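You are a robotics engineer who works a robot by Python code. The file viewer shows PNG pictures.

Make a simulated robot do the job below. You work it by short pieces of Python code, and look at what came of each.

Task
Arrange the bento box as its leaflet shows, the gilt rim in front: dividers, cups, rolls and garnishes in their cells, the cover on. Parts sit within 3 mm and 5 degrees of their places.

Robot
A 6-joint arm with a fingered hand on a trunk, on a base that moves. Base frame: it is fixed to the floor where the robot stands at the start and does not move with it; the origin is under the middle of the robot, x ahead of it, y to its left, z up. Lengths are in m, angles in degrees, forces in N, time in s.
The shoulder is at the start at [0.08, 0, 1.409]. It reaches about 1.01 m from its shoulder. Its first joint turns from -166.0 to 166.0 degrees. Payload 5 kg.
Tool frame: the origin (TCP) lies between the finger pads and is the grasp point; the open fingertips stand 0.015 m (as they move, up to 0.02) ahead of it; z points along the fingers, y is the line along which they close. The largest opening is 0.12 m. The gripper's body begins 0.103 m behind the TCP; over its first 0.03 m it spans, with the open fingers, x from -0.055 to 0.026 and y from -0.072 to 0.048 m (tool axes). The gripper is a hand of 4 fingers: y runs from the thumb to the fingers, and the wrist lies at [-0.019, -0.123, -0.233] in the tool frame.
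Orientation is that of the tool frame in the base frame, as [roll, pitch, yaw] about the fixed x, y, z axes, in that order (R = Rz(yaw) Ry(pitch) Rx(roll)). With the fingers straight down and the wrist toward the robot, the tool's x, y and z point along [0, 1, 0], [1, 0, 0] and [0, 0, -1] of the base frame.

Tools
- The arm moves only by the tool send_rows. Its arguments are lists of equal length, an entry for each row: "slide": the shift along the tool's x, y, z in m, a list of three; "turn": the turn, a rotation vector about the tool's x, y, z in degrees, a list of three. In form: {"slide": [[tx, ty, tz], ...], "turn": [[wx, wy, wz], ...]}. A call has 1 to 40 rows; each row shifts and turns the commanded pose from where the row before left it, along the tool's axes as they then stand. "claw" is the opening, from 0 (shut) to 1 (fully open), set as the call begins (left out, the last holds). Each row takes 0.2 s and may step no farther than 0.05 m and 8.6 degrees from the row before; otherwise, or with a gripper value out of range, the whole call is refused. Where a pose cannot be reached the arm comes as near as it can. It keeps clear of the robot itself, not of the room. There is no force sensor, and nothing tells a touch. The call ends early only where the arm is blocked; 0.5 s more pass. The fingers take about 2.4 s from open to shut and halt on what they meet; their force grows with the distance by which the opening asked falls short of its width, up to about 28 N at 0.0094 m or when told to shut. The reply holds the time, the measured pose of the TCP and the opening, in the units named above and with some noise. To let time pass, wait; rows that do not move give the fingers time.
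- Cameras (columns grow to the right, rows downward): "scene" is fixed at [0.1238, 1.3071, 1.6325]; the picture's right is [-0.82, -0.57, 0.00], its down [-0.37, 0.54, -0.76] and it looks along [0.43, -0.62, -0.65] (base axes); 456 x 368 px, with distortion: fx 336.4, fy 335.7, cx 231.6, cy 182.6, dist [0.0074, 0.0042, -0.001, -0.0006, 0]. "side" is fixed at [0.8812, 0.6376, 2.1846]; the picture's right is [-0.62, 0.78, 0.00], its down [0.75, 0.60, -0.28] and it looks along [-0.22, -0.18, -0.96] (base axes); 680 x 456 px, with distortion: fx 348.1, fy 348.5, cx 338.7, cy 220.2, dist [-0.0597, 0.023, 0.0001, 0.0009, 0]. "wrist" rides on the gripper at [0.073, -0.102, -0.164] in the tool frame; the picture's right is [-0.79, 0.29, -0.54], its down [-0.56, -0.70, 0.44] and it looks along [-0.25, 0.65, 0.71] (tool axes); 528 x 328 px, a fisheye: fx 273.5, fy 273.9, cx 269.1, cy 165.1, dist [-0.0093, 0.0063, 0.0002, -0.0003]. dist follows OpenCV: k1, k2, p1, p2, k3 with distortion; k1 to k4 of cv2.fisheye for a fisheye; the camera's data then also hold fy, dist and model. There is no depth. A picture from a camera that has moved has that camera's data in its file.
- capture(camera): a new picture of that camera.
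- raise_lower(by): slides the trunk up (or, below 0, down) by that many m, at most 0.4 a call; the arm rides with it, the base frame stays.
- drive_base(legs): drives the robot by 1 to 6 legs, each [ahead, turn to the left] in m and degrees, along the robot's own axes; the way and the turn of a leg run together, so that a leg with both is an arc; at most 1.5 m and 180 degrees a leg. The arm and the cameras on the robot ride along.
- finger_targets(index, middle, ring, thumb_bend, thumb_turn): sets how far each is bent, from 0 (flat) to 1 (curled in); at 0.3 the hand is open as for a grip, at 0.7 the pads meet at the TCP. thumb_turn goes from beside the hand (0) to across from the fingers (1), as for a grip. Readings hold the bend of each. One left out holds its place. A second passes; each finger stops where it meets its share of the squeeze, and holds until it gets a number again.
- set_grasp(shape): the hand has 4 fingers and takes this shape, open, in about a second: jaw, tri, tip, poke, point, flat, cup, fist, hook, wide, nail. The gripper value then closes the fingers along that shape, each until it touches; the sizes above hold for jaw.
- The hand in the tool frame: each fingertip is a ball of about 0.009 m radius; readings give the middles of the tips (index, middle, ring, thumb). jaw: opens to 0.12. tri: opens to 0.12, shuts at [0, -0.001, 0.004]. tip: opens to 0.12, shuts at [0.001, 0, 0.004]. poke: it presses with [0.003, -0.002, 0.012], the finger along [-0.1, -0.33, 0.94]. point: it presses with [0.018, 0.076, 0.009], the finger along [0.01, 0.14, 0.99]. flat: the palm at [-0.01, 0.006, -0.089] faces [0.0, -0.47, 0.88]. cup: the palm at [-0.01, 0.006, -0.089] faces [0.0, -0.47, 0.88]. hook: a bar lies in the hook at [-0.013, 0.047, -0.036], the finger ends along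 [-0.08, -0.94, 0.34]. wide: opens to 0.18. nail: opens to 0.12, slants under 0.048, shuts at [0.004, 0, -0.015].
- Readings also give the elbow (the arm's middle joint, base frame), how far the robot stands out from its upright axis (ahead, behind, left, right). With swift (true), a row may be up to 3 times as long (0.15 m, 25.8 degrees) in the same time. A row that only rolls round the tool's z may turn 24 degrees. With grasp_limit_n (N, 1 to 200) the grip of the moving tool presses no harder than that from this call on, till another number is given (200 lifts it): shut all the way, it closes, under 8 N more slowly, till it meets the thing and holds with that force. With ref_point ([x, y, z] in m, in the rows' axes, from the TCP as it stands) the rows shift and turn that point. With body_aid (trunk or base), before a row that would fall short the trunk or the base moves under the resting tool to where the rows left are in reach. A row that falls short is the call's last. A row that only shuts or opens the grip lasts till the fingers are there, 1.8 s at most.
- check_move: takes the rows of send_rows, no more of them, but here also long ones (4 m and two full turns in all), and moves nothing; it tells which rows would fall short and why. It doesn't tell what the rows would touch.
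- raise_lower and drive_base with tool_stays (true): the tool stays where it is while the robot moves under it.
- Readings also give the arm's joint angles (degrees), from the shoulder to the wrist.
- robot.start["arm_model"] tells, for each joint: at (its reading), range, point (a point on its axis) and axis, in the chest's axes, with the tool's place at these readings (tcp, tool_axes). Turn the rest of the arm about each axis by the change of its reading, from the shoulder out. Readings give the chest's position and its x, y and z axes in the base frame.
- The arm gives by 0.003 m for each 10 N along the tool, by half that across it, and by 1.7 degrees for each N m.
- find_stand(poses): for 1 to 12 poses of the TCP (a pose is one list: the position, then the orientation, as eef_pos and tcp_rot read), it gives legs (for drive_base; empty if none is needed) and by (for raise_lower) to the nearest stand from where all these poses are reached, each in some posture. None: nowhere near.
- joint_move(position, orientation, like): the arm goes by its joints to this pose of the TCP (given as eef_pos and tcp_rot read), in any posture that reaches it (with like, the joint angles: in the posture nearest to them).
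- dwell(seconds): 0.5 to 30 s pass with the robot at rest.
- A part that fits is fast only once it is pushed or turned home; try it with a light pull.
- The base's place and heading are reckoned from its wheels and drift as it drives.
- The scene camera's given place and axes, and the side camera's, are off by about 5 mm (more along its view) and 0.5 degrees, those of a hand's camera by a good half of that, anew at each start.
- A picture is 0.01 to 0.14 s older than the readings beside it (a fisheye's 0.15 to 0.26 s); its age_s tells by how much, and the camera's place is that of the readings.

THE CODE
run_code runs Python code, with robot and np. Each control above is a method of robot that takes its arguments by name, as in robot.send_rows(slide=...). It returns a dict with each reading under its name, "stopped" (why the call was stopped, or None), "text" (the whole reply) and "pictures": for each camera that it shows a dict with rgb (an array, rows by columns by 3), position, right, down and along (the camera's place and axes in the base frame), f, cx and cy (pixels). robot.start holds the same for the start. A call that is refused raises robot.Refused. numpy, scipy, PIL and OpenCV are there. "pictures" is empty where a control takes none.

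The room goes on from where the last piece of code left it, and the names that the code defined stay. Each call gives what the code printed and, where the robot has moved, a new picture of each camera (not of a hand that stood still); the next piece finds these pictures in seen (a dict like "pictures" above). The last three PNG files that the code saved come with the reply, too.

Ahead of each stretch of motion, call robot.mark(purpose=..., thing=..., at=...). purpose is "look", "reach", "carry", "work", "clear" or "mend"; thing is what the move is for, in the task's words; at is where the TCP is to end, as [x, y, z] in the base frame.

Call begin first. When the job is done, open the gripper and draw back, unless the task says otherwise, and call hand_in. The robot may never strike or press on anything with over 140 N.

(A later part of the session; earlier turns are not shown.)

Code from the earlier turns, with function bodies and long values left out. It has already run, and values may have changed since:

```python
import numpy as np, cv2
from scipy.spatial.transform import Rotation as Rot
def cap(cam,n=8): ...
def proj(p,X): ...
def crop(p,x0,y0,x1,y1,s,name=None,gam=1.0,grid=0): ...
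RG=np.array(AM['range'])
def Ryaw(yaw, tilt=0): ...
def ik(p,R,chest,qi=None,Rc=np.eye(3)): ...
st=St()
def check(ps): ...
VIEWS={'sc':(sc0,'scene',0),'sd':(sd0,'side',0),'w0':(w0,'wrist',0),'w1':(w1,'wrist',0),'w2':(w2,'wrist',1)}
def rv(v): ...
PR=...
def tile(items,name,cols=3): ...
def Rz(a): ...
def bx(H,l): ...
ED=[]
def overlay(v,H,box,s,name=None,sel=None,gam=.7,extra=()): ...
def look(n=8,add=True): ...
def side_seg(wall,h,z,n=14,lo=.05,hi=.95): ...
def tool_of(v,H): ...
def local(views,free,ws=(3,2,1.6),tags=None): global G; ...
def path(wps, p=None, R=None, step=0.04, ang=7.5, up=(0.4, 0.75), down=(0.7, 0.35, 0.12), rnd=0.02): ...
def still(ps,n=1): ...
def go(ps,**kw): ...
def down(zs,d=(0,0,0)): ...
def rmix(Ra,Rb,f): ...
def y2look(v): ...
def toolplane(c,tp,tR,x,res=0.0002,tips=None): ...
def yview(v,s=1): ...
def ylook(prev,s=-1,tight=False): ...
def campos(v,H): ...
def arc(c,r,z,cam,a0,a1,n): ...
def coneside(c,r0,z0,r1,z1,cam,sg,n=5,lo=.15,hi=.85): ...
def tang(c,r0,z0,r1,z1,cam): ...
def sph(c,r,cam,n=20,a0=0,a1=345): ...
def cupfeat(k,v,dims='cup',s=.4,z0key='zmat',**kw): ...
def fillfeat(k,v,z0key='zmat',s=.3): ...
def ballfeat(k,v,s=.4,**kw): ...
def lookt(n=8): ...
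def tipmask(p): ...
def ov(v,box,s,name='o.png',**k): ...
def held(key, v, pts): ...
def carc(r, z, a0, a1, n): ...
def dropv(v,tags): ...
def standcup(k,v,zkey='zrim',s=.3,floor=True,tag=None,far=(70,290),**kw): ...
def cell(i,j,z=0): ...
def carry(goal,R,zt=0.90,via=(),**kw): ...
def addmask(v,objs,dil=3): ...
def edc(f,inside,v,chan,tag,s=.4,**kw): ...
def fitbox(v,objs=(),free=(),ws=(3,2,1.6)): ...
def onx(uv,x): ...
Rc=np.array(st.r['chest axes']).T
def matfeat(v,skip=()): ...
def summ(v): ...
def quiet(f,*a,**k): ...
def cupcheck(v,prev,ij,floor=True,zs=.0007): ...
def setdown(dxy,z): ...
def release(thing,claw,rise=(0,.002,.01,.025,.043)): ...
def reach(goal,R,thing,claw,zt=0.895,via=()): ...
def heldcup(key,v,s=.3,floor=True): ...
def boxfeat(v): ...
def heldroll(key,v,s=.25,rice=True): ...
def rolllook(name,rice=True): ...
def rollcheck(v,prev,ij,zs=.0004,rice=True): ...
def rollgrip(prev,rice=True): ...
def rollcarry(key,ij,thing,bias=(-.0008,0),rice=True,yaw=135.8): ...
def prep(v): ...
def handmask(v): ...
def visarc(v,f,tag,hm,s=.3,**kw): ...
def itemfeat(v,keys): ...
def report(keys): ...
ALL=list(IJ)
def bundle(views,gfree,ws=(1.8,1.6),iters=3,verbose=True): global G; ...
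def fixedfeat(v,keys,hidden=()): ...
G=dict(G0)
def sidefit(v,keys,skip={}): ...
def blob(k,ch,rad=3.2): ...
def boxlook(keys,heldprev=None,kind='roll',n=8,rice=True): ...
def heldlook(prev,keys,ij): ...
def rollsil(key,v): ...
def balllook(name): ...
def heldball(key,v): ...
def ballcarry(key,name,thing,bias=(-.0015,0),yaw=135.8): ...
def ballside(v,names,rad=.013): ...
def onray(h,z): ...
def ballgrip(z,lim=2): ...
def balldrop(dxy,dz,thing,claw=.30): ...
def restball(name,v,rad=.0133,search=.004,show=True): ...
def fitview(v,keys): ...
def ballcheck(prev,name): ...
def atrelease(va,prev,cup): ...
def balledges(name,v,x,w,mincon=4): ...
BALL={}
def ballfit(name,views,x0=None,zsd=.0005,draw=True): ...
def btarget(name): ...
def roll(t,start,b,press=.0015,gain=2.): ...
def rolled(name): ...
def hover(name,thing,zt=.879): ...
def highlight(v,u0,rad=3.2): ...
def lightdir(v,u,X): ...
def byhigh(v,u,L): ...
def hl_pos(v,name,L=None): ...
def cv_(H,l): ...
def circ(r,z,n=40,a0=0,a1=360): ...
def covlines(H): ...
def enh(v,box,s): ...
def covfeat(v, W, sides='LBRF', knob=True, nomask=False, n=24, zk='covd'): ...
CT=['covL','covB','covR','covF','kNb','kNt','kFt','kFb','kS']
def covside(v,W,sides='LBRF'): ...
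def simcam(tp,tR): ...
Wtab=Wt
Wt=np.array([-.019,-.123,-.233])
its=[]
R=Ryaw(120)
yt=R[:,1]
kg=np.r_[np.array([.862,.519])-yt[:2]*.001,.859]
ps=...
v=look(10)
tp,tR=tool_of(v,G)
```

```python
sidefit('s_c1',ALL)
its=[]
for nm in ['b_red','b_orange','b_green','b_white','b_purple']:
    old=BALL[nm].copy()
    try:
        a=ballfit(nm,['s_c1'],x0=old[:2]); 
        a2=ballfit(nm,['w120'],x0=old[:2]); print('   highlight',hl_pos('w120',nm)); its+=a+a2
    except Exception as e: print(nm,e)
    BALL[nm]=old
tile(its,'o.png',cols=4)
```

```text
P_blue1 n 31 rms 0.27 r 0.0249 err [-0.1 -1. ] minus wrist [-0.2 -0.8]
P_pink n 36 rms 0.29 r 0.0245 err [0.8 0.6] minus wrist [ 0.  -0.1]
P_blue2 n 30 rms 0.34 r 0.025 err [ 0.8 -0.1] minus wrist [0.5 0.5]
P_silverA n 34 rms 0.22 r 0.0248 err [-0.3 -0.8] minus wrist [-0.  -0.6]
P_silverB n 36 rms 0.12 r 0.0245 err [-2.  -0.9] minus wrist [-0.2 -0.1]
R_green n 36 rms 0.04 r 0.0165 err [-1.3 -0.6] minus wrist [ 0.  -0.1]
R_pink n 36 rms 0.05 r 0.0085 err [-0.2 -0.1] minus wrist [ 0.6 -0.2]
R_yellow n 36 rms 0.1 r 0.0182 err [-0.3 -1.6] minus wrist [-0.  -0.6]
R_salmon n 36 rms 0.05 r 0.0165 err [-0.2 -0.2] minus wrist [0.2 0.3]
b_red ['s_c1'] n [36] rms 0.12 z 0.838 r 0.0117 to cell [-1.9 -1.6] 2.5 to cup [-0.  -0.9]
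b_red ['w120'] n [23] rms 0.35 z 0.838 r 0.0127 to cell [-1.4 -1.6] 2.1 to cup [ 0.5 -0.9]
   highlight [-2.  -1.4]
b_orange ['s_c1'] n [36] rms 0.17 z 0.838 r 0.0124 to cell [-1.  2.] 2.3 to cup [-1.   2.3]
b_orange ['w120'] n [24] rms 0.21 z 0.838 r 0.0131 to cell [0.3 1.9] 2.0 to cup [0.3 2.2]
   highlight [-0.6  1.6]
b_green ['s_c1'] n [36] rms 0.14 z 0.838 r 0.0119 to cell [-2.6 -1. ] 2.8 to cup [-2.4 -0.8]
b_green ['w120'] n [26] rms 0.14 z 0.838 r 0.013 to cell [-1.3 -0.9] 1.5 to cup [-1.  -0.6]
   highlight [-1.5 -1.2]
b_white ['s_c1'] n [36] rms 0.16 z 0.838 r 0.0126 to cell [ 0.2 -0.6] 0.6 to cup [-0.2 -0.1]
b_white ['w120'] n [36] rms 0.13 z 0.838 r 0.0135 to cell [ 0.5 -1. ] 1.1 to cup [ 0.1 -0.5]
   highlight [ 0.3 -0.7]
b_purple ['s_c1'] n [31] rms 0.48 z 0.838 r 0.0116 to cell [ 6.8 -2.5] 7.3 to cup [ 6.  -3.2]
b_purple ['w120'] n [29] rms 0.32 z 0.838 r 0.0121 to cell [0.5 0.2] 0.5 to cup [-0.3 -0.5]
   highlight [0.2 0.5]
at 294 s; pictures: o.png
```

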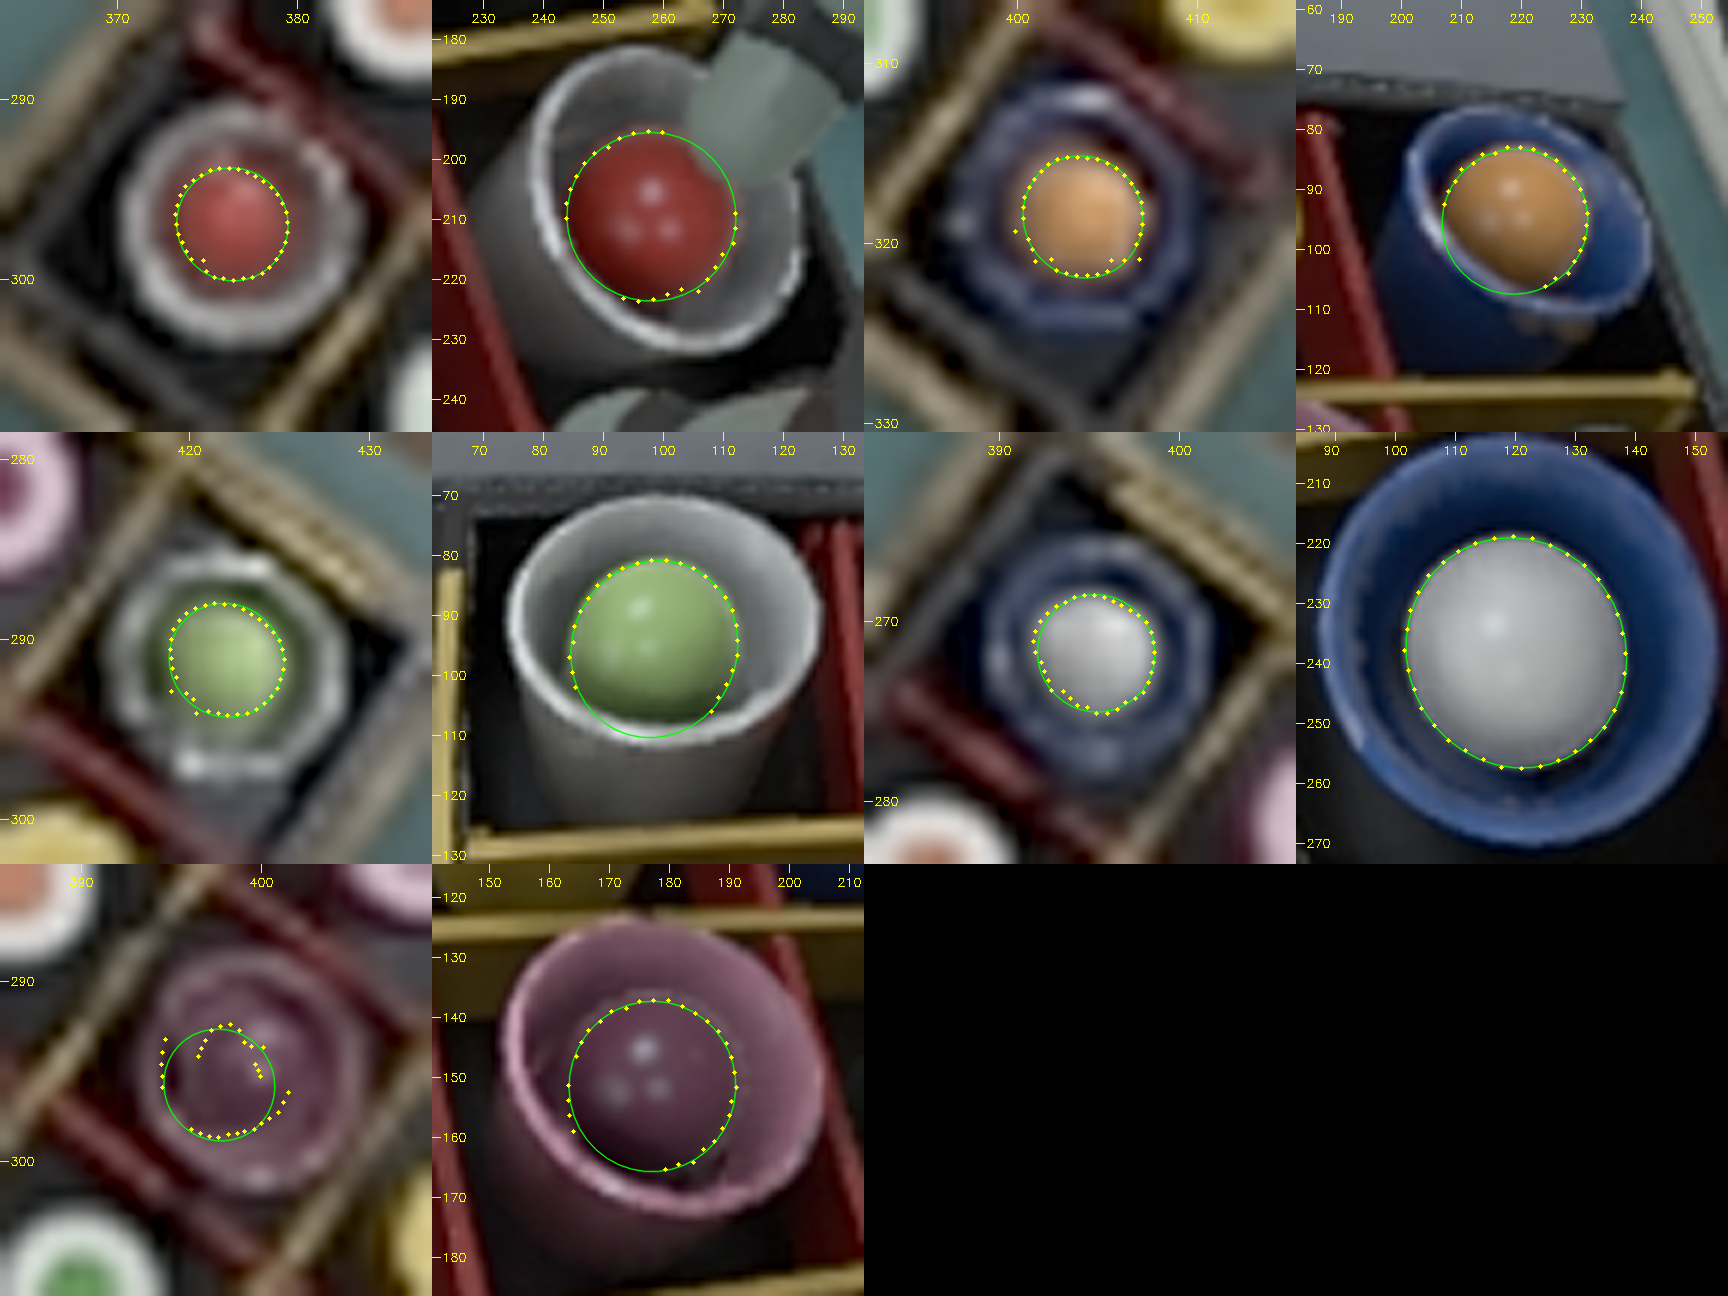

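```python
ktool=np.r_[G['cov'][:2]-yt[:2]*.001,.8592]; d=ktool-tp; print(d)
robot.mark(purpose='reach',thing='cover',at=[float(x) for x in st.p+d])
ps=[(st.p+d*f,R) for f in (.06,.2,.38,.57,.75,.88,.96,1)]
go(still(ps),claw=.33)
def covlook(W,n0=None,sides='LBF',n=10):
    v=look(n); PR['n_'+v]=(np.zeros(6),np.array([.003]*3+[.12]*3)); G['n_'+v]=np.array([.0015,.0028,.001,-.1,.1,0]) if n0 is None else n0.copy(); dropv(v,CT); covfeat(v,W,sides,nomask=True)
    for e in ED:
        if e['v']==v and e['tag'].startswith('cov'): e['kw']['mincon']=5
    return v
v=covlook(Wtab); local([v],['n_'+v],ws=(3,2,1.6),tags=CT[:-1])
tp,tR=tool_of(v,G); print('tool',tp,'minus cmd',((tp-st.p)*1000).round(1),'knob in tool',(tR.T@(Wtab(G,[[0,0,G['kn'][1:].mean()]])[0]-tp)*1000).round(1))
ov(v,(60,90,360,328),5,'o.png');
```

```text
[-0.0008 -0.0011 -0.0269]
stopped: None {'time': 295.7, 'eef_pos': [0.8591, 0.5179, 0.862], 'tcp_rot': [-179.9, -0.2, 120.0], 'finger_gap': 0.0388, 'fingertips': [[0.0112, 0.0289, 0.005], [-0.0112, 0.0287, 0.0053], [-0.0329, -0.0089, -0.0657], [0.0008, -0.0303, 0.0037]], 'joint angles': [-44.7, 15.9, 0.0, 114.0, 13.0, -95.0, -16.5], 'chest position': [0.2699, 0.4238, 1.2873]}
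  cmd [0.8593 0.5174 0.8611] err mm [-0.2  0.5  0.9] deg [0.12 0.19 0.  ]
w123 cam-derived tool [0.8592 0.517  0.8605] minus cmd mm [-0.1 -0.5 -0.7] deg [0.09 0.14 0.19]
resid [('covL', 21, -0.05), ('covB', 5, 0.04), ('covF', 14, 0.05), ('kNb', 9, 0.08), ('kNt', 9, -0.01), ('kFt', 9, 0.17), ('kFb', 9, -0.19)]
n_w123 [ 0.0028  0.0022  0.0008 -0.2177  0.0829 -0.0248] sd [0.0001 0.0001 0.0001 0.0741 0.0648 0.0513]
tool [0.8619 0.5191 0.8612] minus cmd [2.6 1.7 0.1] knob in tool [0.6 0.6 5.5]
at 296 s; pictures: scene, wrist, side, o.png
```

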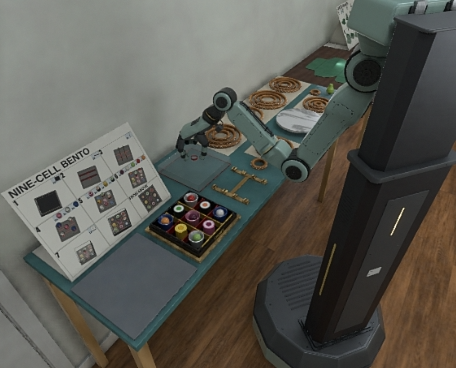

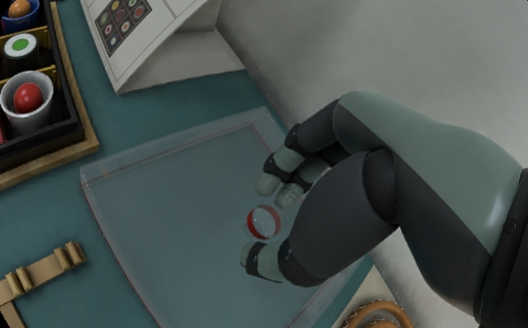

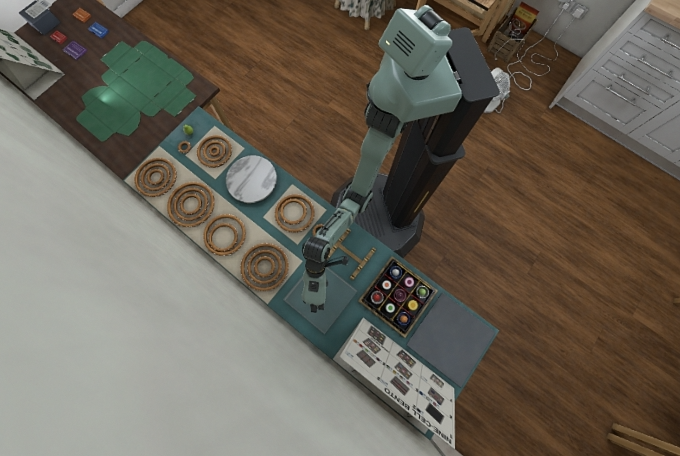

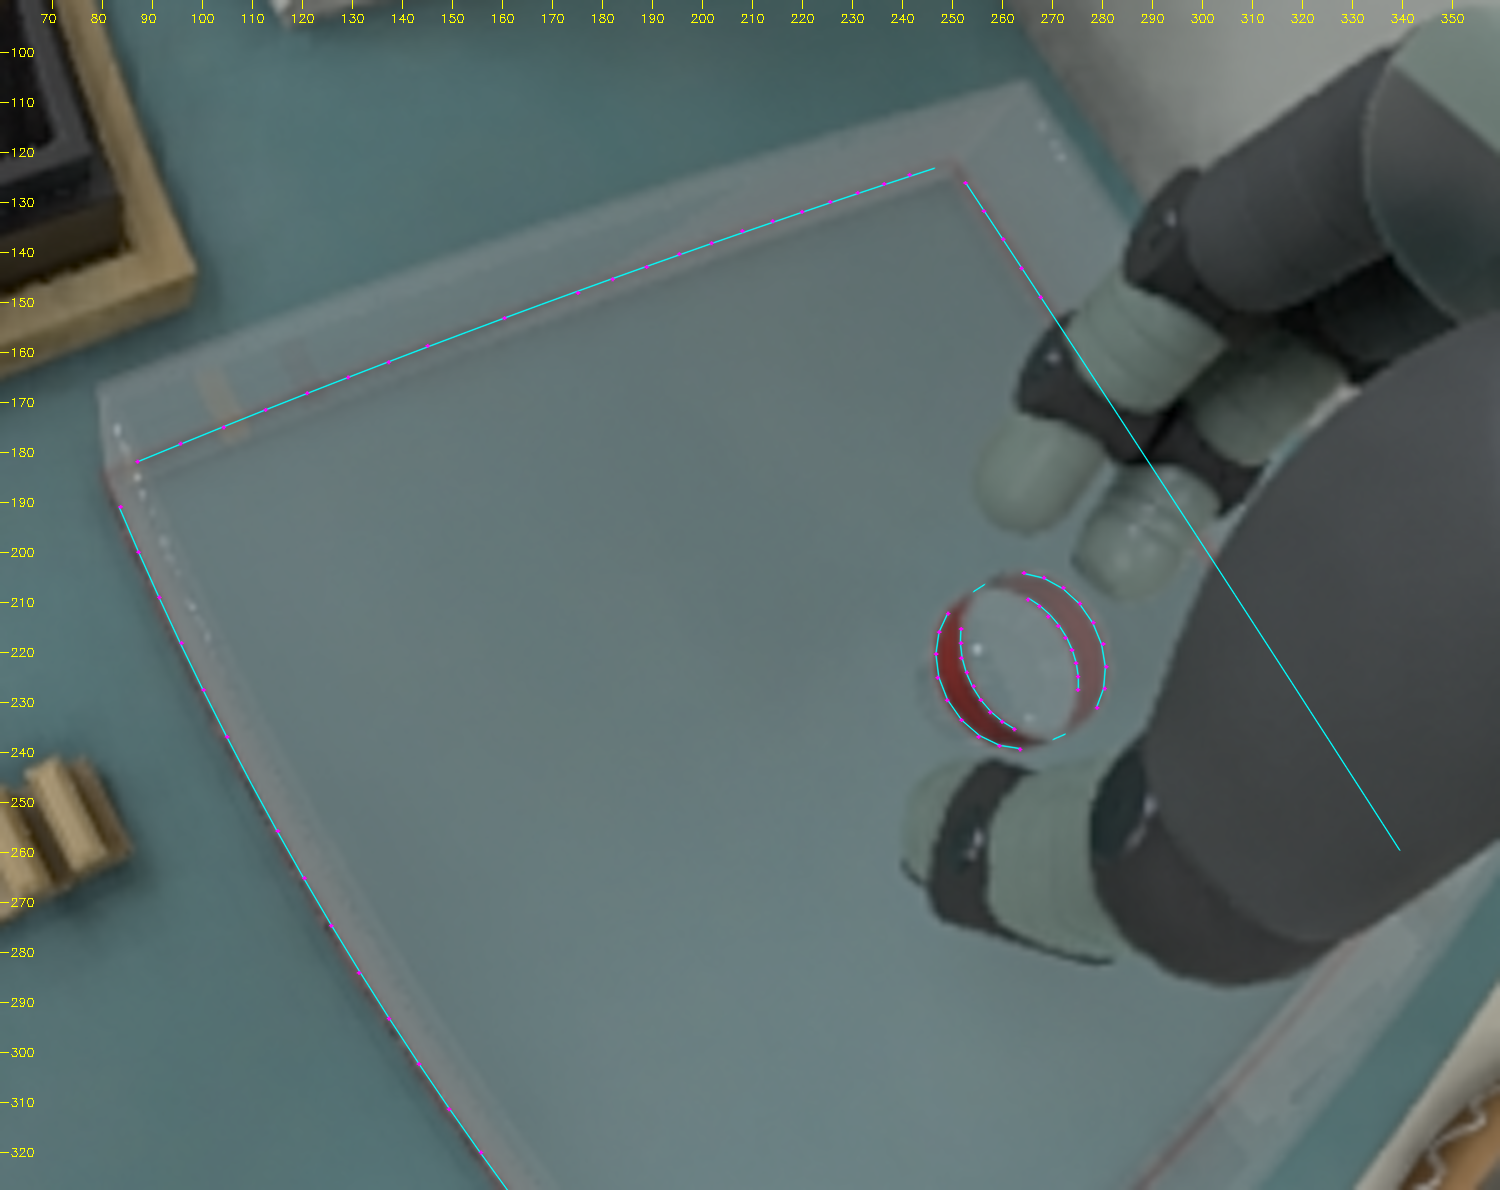

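```python
go(down([.0011,.0011,.0011,.0011,.0011]),claw=0,grasp_limit_n=18)
v=covlook(Wtab,G['n_w123']); 
# hand's view of the cover after closing
local([v],['n_'+v],ws=(3,2,1.6),tags=CT[:-1])
tp,tR=tool_of(v,G); print('tool',tp,'minus cmd',((tp-st.p)*1000).round(1),'knob in tool',(tR.T@(Wtab(G,[[0,0,G['kn'][1:].mean()]])[0]-tp)*1000).round(1))
ov(v,(60,90,360,328),5,'o.png');
```

```text
stopped: None {'time': 297.2, 'eef_pos': [0.8599, 0.5173, 0.8604], 'tcp_rot': [-179.9, -0.2, 120.0], 'finger_gap': 0.0154, 'fingertips': [[0.0105, 0.0151, 0.0049], [-0.0125, 0.0152, 0.0036], [-0.0331, -0.0074, -0.0689], [-0.0004, -0.0199, 0.0031]], 'joint angles': [-44.8, 15.8, 0.0, 113.9, 13.0, -94.8, -16.5], 'chest position': [0.2698, 0.4239, 1.2872]}
  cmd [0.8593 0.5174 0.86  ] err mm [ 0.6 -0.1  0.4] deg [0.12 0.19 0.  ]
w124 cam-derived tool [0.8603 0.5172 0.8606] minus cmd mm [ 1.  -0.2  0.5] deg [0.01 0.2  0.11]
resid [('covL', 18, -0.03), ('covB', 6, -0.02), ('covF', 14, 0.01), ('kNb', 6, -0.2), ('kNt', 6, -0.2), ('kFt', 6, 0.37), ('kFb', 8, -0.48)]
n_w124 [ 0.002   0.0023 -0.0007 -0.1116 -0.0044  0.0158] sd [0.0001 0.0001 0.0002 0.0856 0.0642 0.0557]
tool [0.8623 0.5195 0.8598] minus cmd [ 3.   2.  -0.2] knob in tool [0.4 0.1 4.1]
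at 297 s; pictures: scene, wrist, side, o.png
```

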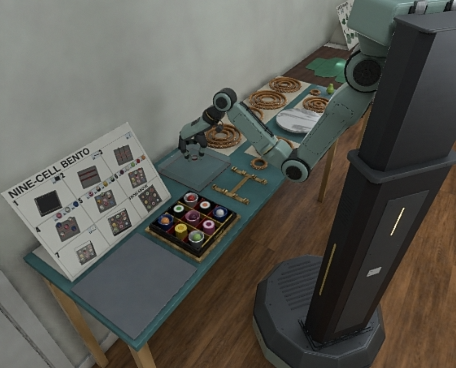

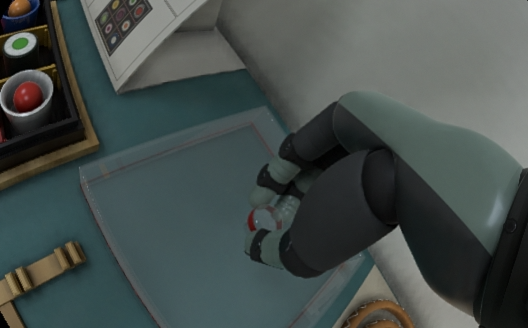

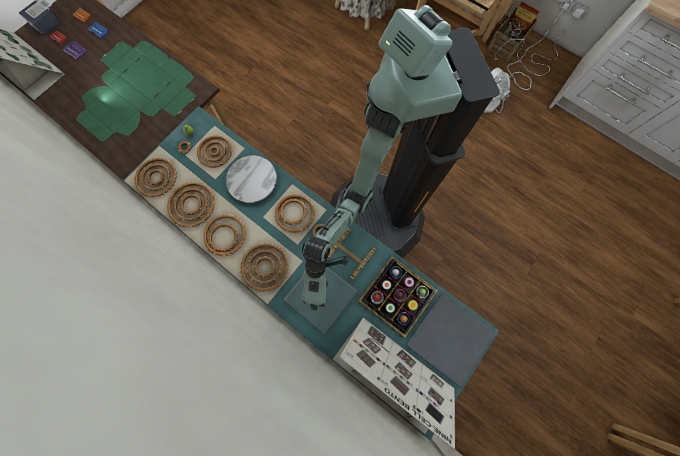

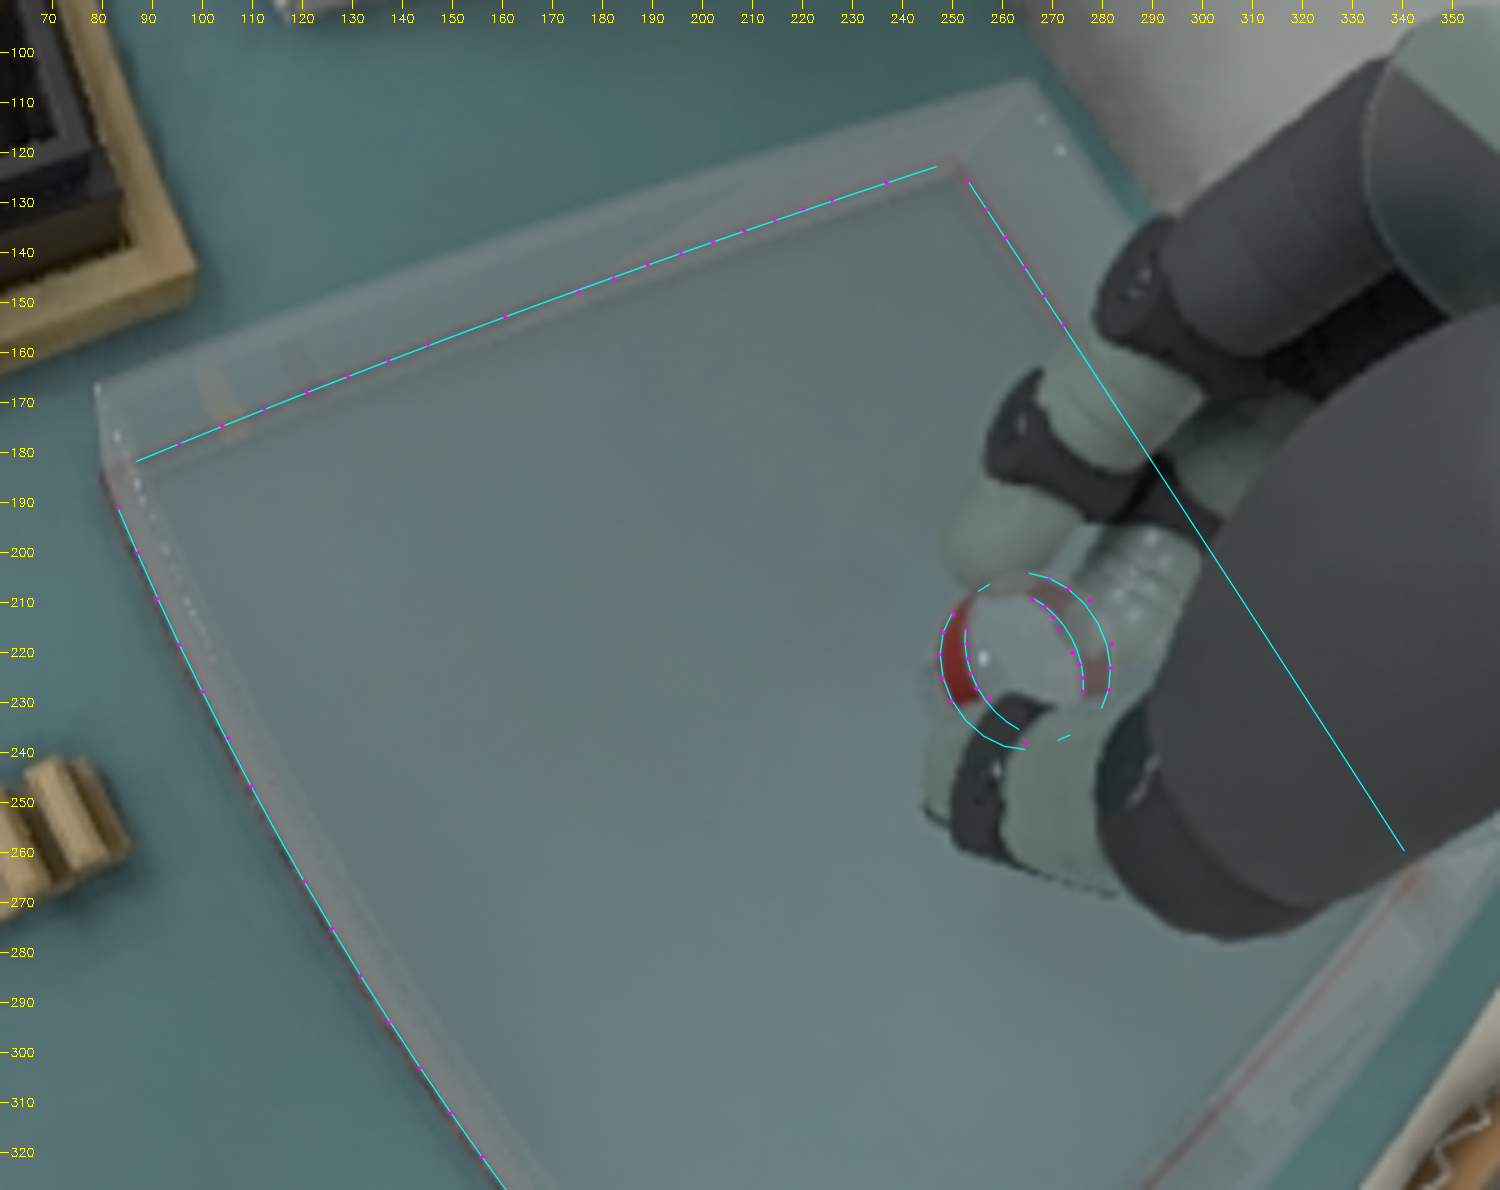

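```python
def coverintool(v,W):
    tp,tR=tool_of(v,G); o=W(G,np.zeros((1,3)))[0]; A=np.array([W(G,np.eye(3)[i:i+1])[0]-o for i in range(3)]).T
    return tR.T@(o-tp), tR.T@A
H0p,H0R=coverintool('w124',Wtab); print(H0p,H0R)
def Wheld(v):
    def W(H,l):
        tp,tR=tool_of(v,H); h=H['hc_'+v]; l=np.array(l,float); piv=np.array([0,0,.054])
        return tp+(H0p+(h[:3]+piv+(l-piv)@rv(h[3:]).T)@H0R.T)@tR.T
    return W
def heldlook(prev=None,sides='LBF',n=12,ws=(3,2,1.6)):
    v=look(n); PR['n_'+v]=(np.zeros(6),np.array([.003]*3+[.12]*3)); G['n_'+v]=np.array([.002,.001,0,0,0,0])
    G['hc_'+v]=np.zeros(6) if prev is None else G['hc_'+prev].copy(); PR['hc_'+v]=(np.zeros(6),np.array([.001,.001,.0015,2,2,2]))
    dropv(v,CT); covfeat(v,Wheld(v),sides,nomask=True)
    for e in ED:
        if e['v']==v and e['tag'].startswith('cov'): e['kw']['mincon']=5
    local([v],['hc_'+v],ws=ws,tags=CT[:-1]); return v
robot.mark(purpose='carry',thing='cover',at=[.6695,.7535,.885])
ps=[(st.p+np.array(d),R) for d in ((0,0,.002),(0,0,.008),(0,0,.018),(-.001,0,.03),(-.003,0,.039),(-.005,.0005,.044))]
go(still(ps))
v=heldlook(); ov(v,(60,90,360,328),5,'o.png');
```

```text
[0.0004 0.0003 0.0582] [[-0.4948  0.869   0.0002]
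 [ 0.869   0.4948 -0.0039]
 [-0.0035 -0.0018 -1.    ]]
stopped: None {'time': 298.8, 'eef_pos': [0.8551, 0.5164, 0.904], 'tcp_rot': [-179.9, -0.1, 120.2], 'finger_gap': 0.0139, 'fingertips': [[0.0116, 0.0144, 0.0048], [-0.0125, 0.0144, 0.0043], [-0.033, -0.005, -0.077], [0.0003, -0.0186, 0.0034]], 'joint angles': [-44.8, 19.0, 0.0, 118.2, 13.2, -102.0, -14.7], 'chest position': [0.2706, 0.4232, 1.2892]}
  cmd [0.8543 0.5179 0.904 ] err mm [ 0.8 -1.5 -0. ] deg [0.04 0.14 0.2 ]
w125 cam-derived tool [0.8554 0.5179 0.9043] minus cmd mm [ 1.1 -0.1  0.2] deg [0.07 0.14 0.22]
resid [('covL', 24, 0.01), ('covB', 7, -0.05), ('covF', 14, -0.02), ('kNb', 7, -0.36), ('kNt', 6, -0.26), ('kFt', 4, 0.14), ('kFb', 9, -0.44)]
hc_w125 [ 0.0003 -0.0002 -0.0001 -0.403   1.2915  2.4824] sd [0.0001 0.0001 0.0002 0.1189 0.0724 0.0558]
at 299 s; pictures: scene, wrist, side, o.png
```

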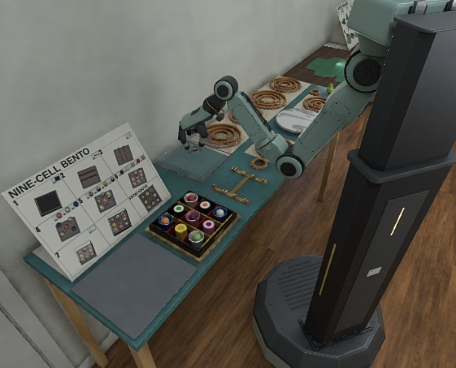

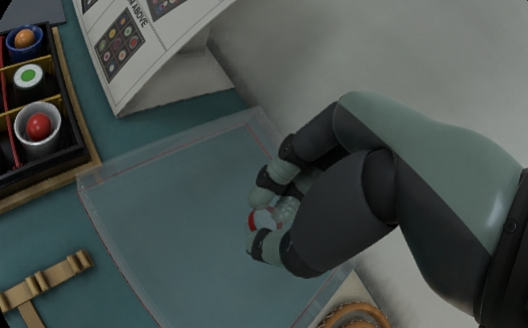

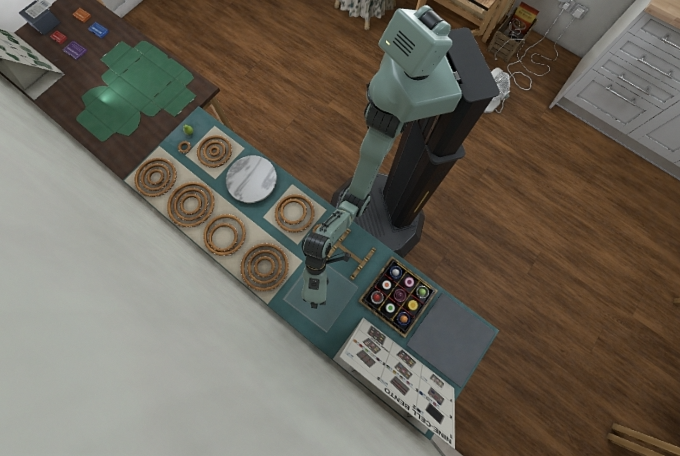

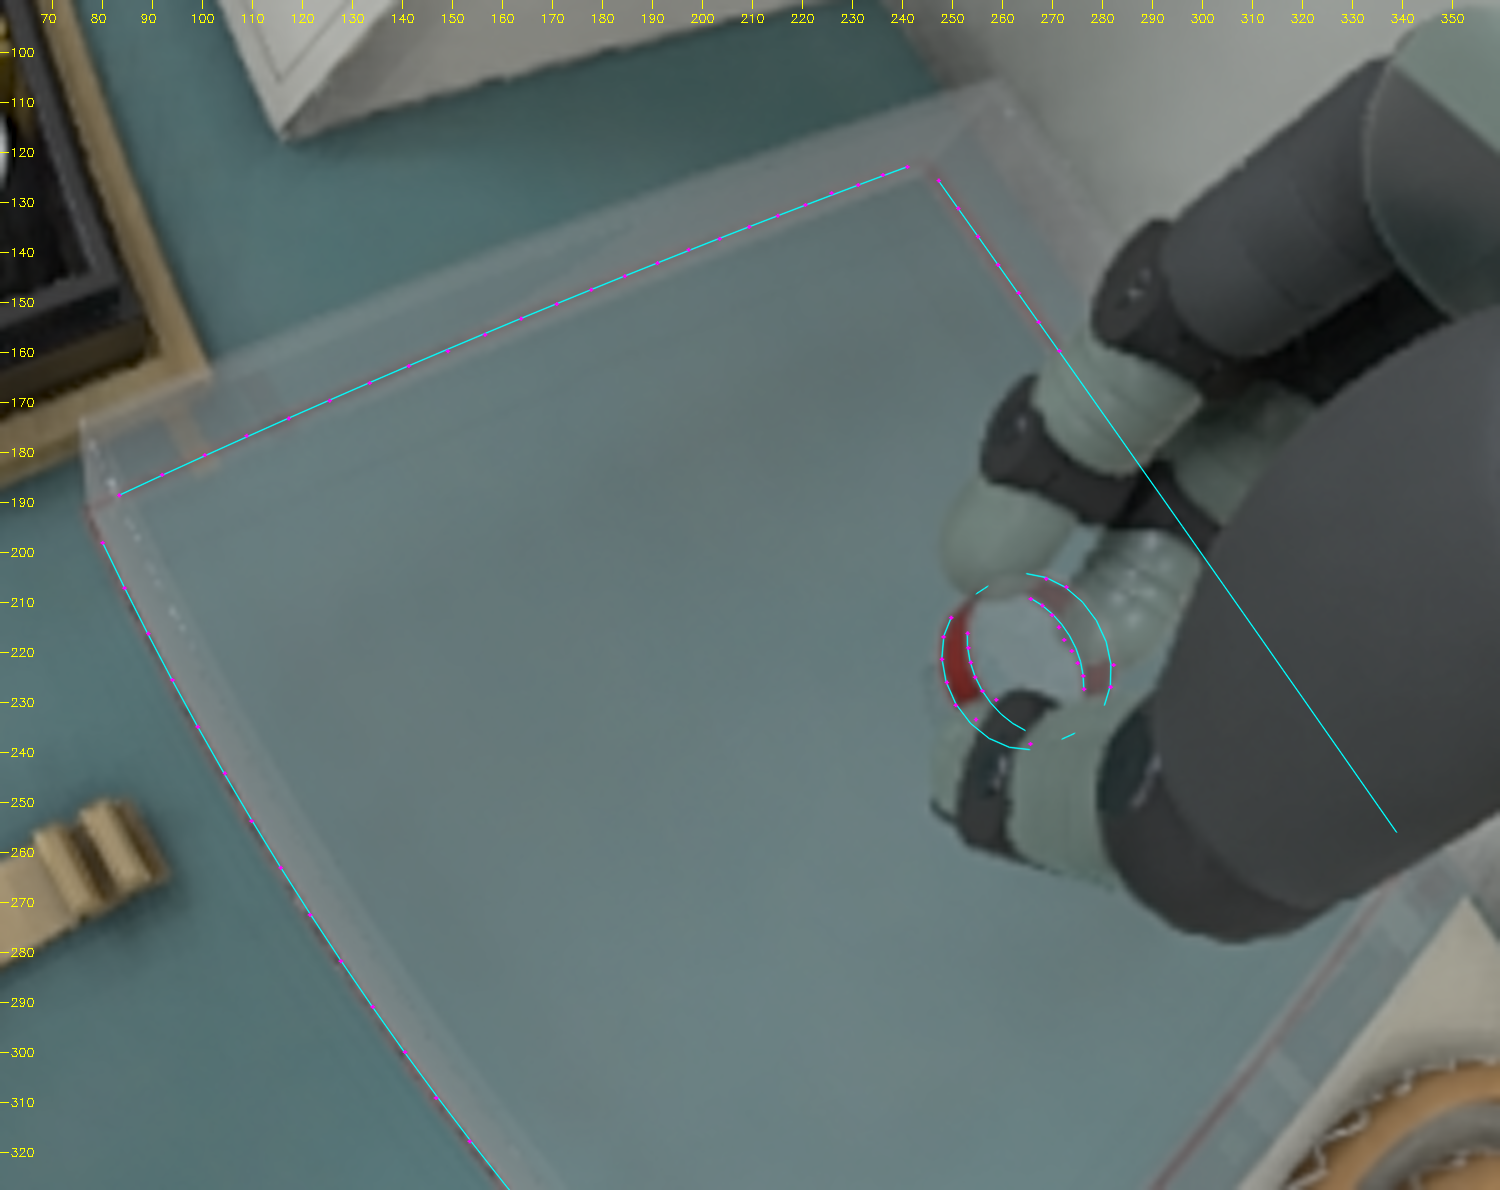

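```python
def hmask():
    m=np.zeros((328,528),np.uint8)
    cv2.fillPoly(m,[np.int32([(332,100),(345,88),(385,88),(425,108),(480,126),(528,160),(528,328),(445,328),(410,275),(395,238),(350,266),(320,280),(300,281),(280,272),(252,266),(243,252),(243,234),(255,231),(263,225),(272,227),(272,212),(262,209),(254,210),(245,202),(247,190),(254,184),(255,170),(263,162),(275,150),(277,138),(290,130)])],1); return m
def heldfit(v,sides='LBRF',ws=(3,2,1.6),mc=5):
    VIEWS[v][0]['mask']=hmask(); dropv(v,CT); covfeat(v,Wheld(v),sides,n=32)
    for e in ED:
        if e['v']==v and e['tag'].startswith('cov'): e['kw']['mincon']=mc
    local([v],['hc_'+v],ws=ws,tags=CT[:-1])
def covpose(v):
    W=Wheld(v); o=W(G,np.zeros((1,3)))[0]; A=np.array([W(G,np.eye(3)[i:i+1])[0]-o for i in range(3)]).T; return o,A
heldfit('w125'); o,A=covpose('w125'); print(o,Rot.from_matrix(A).as_rotvec(degrees=True))
ov('w125',(60,90,380,328),4,'o.png');
def toolfor(v,o_goal,A_goal):
    # commanded tool pose that puts the cover there, if the offsets stay as they are now
    o,A=covpose(v); D=A_goal@A.T; return o_goal+D@(st.p-o), D@st.R
pg,Rg=toolfor('w125',np.r_[G['box'][:2],.8267+.034],Rz(G['box'][2])); print(pg,Rot.from_matrix(Rg).as_euler('xyz',degrees=True))
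zt=.929
ps=path([(np.array([.835,.519,zt]),rmix(st.R,Rg,.3)),(np.array([.715,.565,zt]),Rg),(np.r_[pg[:2],zt],Rg),(pg,Rg)],step=.032,rnd=.03,up=(.25,.55,.8),down=(.8,.55,.35,.18,.07))
print(np.array([p for p,_ in ps])); print(check(still(ps)))
```

```text
Traceback (most recent call last):
  File "code25", line 13, in local
    remeasure(G,w,sel); G,sd=solve(G,PR,res,free)
    ~~~~~~~~~^^^^^^^^^
  File "code17", line 65, in remeasure
    kw=dict(w=w); kw.update(e['kw']); e['m'],e['n'],e['ok']=measure(C[e['v']],e['f'](H),e['kind'],**kw)
                                                            ~~~~~~~^^^^^^^^^^^^^^^^^^^^^^^^^^^^^^^^^^^^
  File "code22", line 44, in measure
    def measure(p,X,kind='edge',nomask=False,**kw): return (_measure0 if nomask else _m1)(p,X,kind,**kw)
                                                           ~~~~~~~~~~~~~~~~~~~~~~~~~~~~~~^^^^^^^^^^^^^^^
  File "code19", line 16, in measure
    M=hmask(VIEWS[p['name']][0]) if 'name' in p else hmask(p); uv=np.round(m).astype(int); ins=(uv[:,0]>=0)&(uv[:,0]<528)&(uv[:,1]>=0)&(uv[:,1]<328)
                                                     ~~~~~^^^
TypeError: hmask() takes 0 positional arguments but 1 was given
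at 299 s; pictures: none, as the robot has not moved
```

```python
import linecache,re
covmask=hmask
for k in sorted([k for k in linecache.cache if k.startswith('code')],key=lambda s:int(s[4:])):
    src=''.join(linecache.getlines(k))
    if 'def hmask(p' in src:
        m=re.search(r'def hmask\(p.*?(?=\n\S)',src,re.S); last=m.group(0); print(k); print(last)
exec(last)
def heldfit(v,sides='LBRF',ws=(3,2,1.6),mc=5):
    VIEWS[v][0]['mask']=covmask(); dropv(v,CT); covfeat(v,Wheld(v),sides,n=32)
    for e in ED:
        if e['v']==v and e['tag'].startswith('cov'): e['kw']['mincon']=mc
    local([v],['hc_'+v],ws=ws,tags=CT[:-1])
def covpose(v):
    W=Wheld(v); o=W(G,np.zeros((1,3)))[0]; A=np.array([W(G,np.eye(3)[i:i+1])[0]-o for i in range(3)]).T; return o,A
heldfit('w125'); o,A=covpose('w125'); print(o,Rot.from_matrix(A).as_rotvec(degrees=True))
ov('w125',(60,90,380,328),4,'o.png');
def toolfor(v,o_goal,A_goal):
    # commanded tool pose that puts the cover there, if the offsets stay as they are now
    o,A=covpose(v); D=A_goal@A.T; return o_goal+D@(st.p-o), D@st.R
pg,Rg=toolfor('w125',np.r_[G['box'][:2],.8267+.034],Rz(G['box'][2])); print(pg,Rot.from_matrix(Rg).as_euler('xyz',degrees=True))
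zt=.929
ps=path([(np.array([.835,.519,zt]),rmix(st.R,Rg,.3)),(np.array([.715,.565,zt]),Rg),(np.r_[pg[:2],zt],Rg),(pg,Rg)],step=.032,rnd=.03,up=(.25,.55,.8),down=(.8,.55,.35,.18,.07))
print(np.array([p for p,_ in ps])); print(check(still(ps)))
```

```text
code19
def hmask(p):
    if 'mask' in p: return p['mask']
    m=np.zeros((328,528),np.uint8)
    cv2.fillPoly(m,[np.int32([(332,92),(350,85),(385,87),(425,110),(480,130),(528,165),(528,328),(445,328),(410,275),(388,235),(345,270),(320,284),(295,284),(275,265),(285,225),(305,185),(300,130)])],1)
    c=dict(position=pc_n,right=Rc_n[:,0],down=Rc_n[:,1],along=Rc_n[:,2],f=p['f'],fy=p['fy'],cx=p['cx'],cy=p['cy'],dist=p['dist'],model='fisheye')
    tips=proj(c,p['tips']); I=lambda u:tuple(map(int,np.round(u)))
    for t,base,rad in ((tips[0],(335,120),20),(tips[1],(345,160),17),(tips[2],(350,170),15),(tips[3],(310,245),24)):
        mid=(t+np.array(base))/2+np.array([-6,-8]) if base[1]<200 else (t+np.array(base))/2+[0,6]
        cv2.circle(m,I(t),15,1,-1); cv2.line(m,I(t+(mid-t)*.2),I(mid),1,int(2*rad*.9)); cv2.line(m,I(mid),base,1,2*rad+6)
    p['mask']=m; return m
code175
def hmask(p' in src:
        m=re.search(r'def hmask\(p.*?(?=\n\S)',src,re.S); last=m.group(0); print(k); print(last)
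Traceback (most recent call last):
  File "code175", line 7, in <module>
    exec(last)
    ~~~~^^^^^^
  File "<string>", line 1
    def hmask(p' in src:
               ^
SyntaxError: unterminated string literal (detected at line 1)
at 299 s; pictures: none, as the robot has not moved
```

```python
exec(re.search(r'def hmask\(p.*?(?=\n\S)',''.join(linecache.getlines('code19')),re.S).group(0))
def heldfit(v,sides='LBRF',ws=(3,2,1.6),mc=5):
    VIEWS[v][0]['mask']=covmask(); dropv(v,CT); covfeat(v,Wheld(v),sides,n=32)
    for e in ED:
        if e['v']==v and e['tag'].startswith('cov'): e['kw']['mincon']=mc
    local([v],['hc_'+v],ws=ws,tags=CT[:-1])
def covpose(v):
    W=Wheld(v); o=W(G,np.zeros((1,3)))[0]; A=np.array([W(G,np.eye(3)[i:i+1])[0]-o for i in range(3)]).T; return o,A
heldfit('w125'); o,A=covpose('w125'); print(o,Rot.from_matrix(A).as_rotvec(degrees=True))
ov('w125',(60,90,380,328),4,'o.png');
def toolfor(v,o_goal,A_goal):
    o,A=covpose(v); D=A_goal@A.T; return o_goal+D@(st.p-o), D@st.R
pg,Rg=toolfor('w125',np.r_[G['box'][:2],.8267+.034],Rz(G['box'][2])); print(pg,Rot.from_matrix(Rg).as_euler('xyz',degrees=True))
zt=.929
ps=path([(np.array([.835,.519,zt]),rmix(st.R,Rg,.3)),(np.array([.715,.565,zt]),Rg),(np.r_[pg[:2],zt],Rg),(pg,Rg)],step=.032,rnd=.03,up=(.25,.55,.8),down=(.8,.55,.35,.18,.07))
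print(np.array([p for p,_ in ps])); print(check(still(ps)))
```

```text
resid [('covL', 31, -0.06), ('covB', 8, 0.13), ('covR', 13, -0.1), ('covF', 19, 0.07), ('kNb', 5, -0.05), ('kNt', 5, 0.01), ('kFb', 2, -0.99)]
hc_w125 [ 0.0001  0.0002  0.0006 -0.8224  1.2083  2.3999] sd [0.0001 0.0002 0.0001 0.0951 0.0658 0.0461]
[0.8562 0.5188 0.8466] [-0.6526  1.1386  2.9613]
[0.6688 0.7536 0.918 ] [178.6881  -0.0298 117.7523]
[[0.8495 0.5182 0.9103]
 [0.8374 0.5203 0.9205]
 [0.8167 0.5264 0.9276]
 [0.7877 0.5371 0.929 ]
 [0.7582 0.5484 0.929 ]
 [0.7307 0.5616 0.929 ]
 [0.7125 0.5829 0.929 ]
 [0.7034 0.6122 0.929 ]
 [0.6959 0.6429 0.929 ]
 [0.6884 0.6736 0.929 ]
 [0.6808 0.7043 0.929 ]
 [0.675  0.7283 0.9283]
 [0.6712 0.7436 0.9268]
 [0.669  0.7526 0.9249]
 [0.6688 0.7536 0.9202]
 [0.6688 0.7536 0.918 ]]
every row is in reach
at 299 s; pictures: scene, wrist, side, o.png
```

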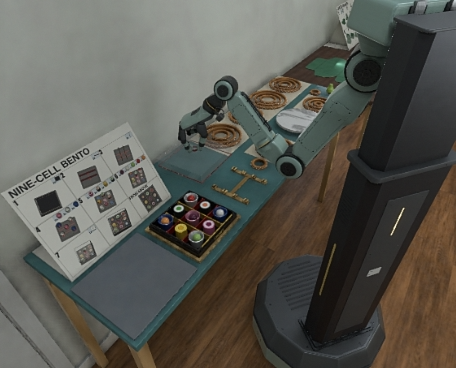

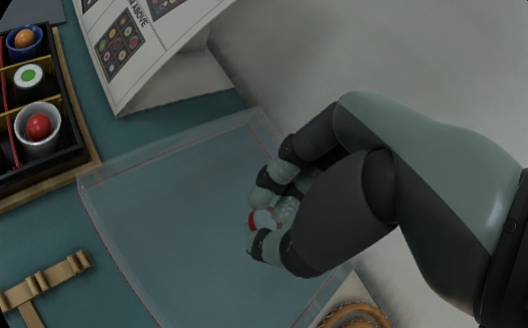

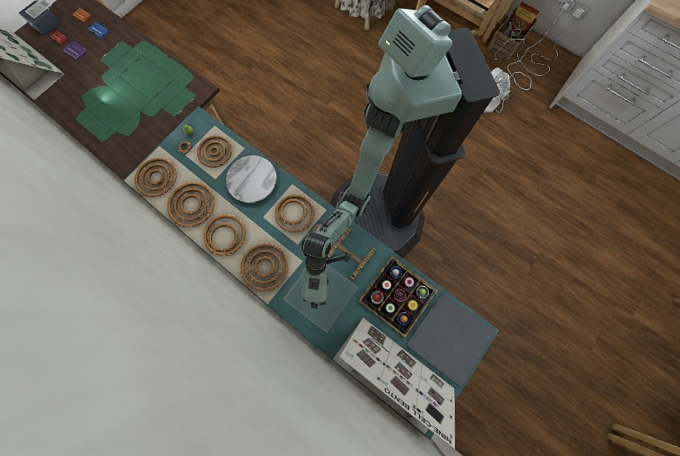

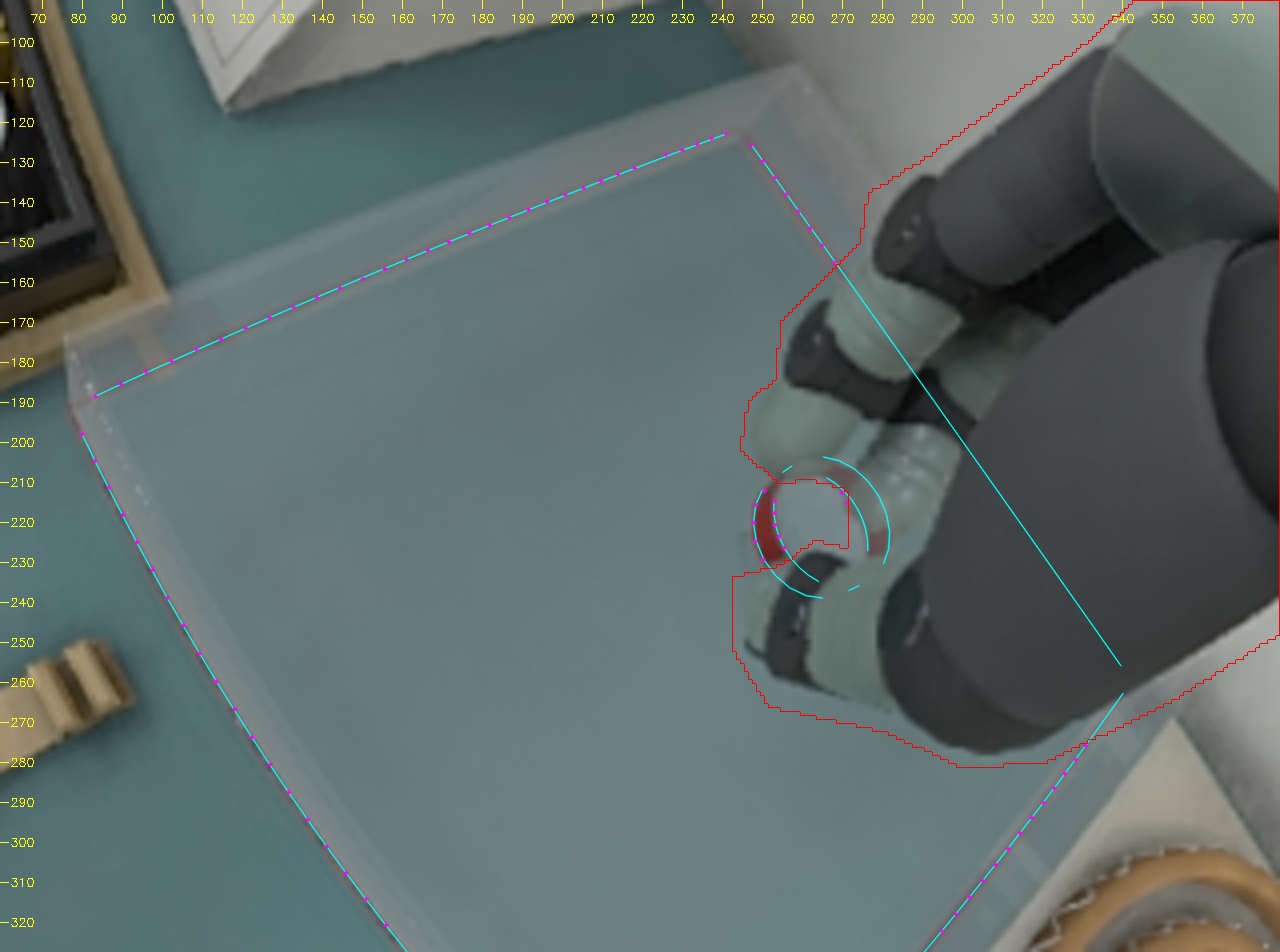

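```python
G['hc_w124']=np.zeros(6); PR['hc_w124']=PR['hc_w125']; heldfit('w124')
def heldlook(prev,n=12,**k):
    v=look(n); PR['n_'+v]=(np.zeros(6),np.array([.003]*3+[.12]*3)); G['n_'+v]=np.array([.002,.001,0,0,0,0])
    G['hc_'+v]=G['hc_'+prev].copy(); PR['hc_'+v]=(np.zeros(6),np.array([.001,.001,.0015,2,2,4])); heldfit(v,**k); return v
v=heldlook('w125')
```

```text
resid [('covL', 24, -0.08), ('covB', 7, 0.15), ('covR', 13, -0.1), ('covF', 17, 0.08), ('kNb', 5, 0.04), ('kNt', 6, -0.04), ('kFb', 2, -0.98)]
hc_w124 [-0.0002  0.0001  0.0006 -0.2628 -0.0736 -0.076 ] sd [0.0001 0.0002 0.0001 0.0991 0.0694 0.051 ]
w126 cam-derived tool [0.8554 0.5179 0.9043] minus cmd mm [ 1.1 -0.1  0.2] deg [0.07 0.14 0.22]
resid [('covL', 32, -0.06), ('covB', 8, 0.14), ('covR', 13, -0.1), ('covF', 19, 0.07), ('kNb', 5, -0.05), ('kNt', 5, 0.02), ('kFb', 2, -0.98)]
hc_w126 [ 0.0001  0.0002  0.0006 -0.835   1.2015  2.4085] sd [0.0001 0.0002 0.0001 0.0958 0.0656 0.0454]
at 299 s; pictures: none, as the robot has not moved
```

```python
pg,Rg=toolfor('w126',np.r_[G['box'][:2],.8267+.020],rv([-.15,0,0])@Rz(G['box'][2])); print(pg,Rot.from_matrix(Rg).as_euler('xyz',degrees=True))
ps=path([(np.array([.835,.519,zt]),rmix(st.R,Rg,.3)),(np.array([.715,.565,zt]),Rg),(np.r_[pg[:2],zt],Rg),(pg,Rg)],step=.03,rnd=.022,up=(.25,.55,.8),down=(.8,.6,.45,.3,.16,.06))
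print(np.array([p for p,_ in ps])); go(still(ps))
v=look(12); PR['n_'+v]=(np.zeros(6),np.array([.003]*3+[.12]*3)); G['n_'+v]=np.array([.0016,.0005,0,0,0,0]); G['hc_'+v]=G['hc_w126'].copy(); PR['hc_'+v]=PR['hc_w126']
W=Wheld(v)
ex=[W(G,side_seg(w,G['cs'][0],G['cs'][1],lo=0,hi=1)) for w in 'LBRF']
a=crop(VIEWS[v][0],40,90,380,328,5,'a.png',.7,20)
overlay(v,G,(40,90,380,328),5,'o.png',sel=[],extra=ex+[bx(G,side_seg(w,.0988,.8338,lo=0,hi=1)) for w in 'LBRF']);
```

```text
[0.6688 0.7537 0.904 ] [178.758    0.0886 117.7439]
[[0.8498 0.5182 0.9098]
 [0.8391 0.5197 0.9202]
 [0.8205 0.5248 0.9282]
 [0.7935 0.5349 0.929 ]
 [0.7662 0.5454 0.929 ]
 [0.7389 0.5559 0.929 ]
 [0.7174 0.5715 0.929 ]
 [0.7072 0.597  0.929 ]
 [0.7002 0.6254 0.929 ]
 [0.6932 0.6538 0.929 ]
 [0.6863 0.6822 0.929 ]
 [0.6793 0.7106 0.929 ]
 [0.6738 0.7332 0.9289]
 [0.6707 0.7457 0.9242]
 [0.669  0.7529 0.9184]
 [0.6688 0.7537 0.9105]
 [0.6688 0.7537 0.9058]
 [0.6688 0.7537 0.904 ]]
stopped: None {'time': 302.7, 'eef_pos': [0.6687, 0.7537, 0.9045], 'tcp_rot': [178.9, -0.2, 118.0], 'finger_gap': 0.0134, 'fingertips': [[0.0116, 0.0144, 0.0048], [-0.0112, 0.0156, 0.0047], [-0.033, -0.005, -0.077], [0.0, -0.0197, 0.0036]], 'joint angles': [-88.9, 13.2, 0.0, 126.7, -15.2, -103.9, 16.1], 'chest position': [0.2704, 0.4234, 1.2891]}
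  cmd [0.6688 0.7537 0.904 ] err mm [-0.1  0.   0.5] deg [0.19 0.26 0.26]
w127 cam-derived tool [0.6685 0.7539 0.9036] minus cmd mm [-0.3  0.2 -0.4] deg [0.04 0.29 0.31]
at 303 s; pictures: scene, wrist, side, a.png, o.png
```

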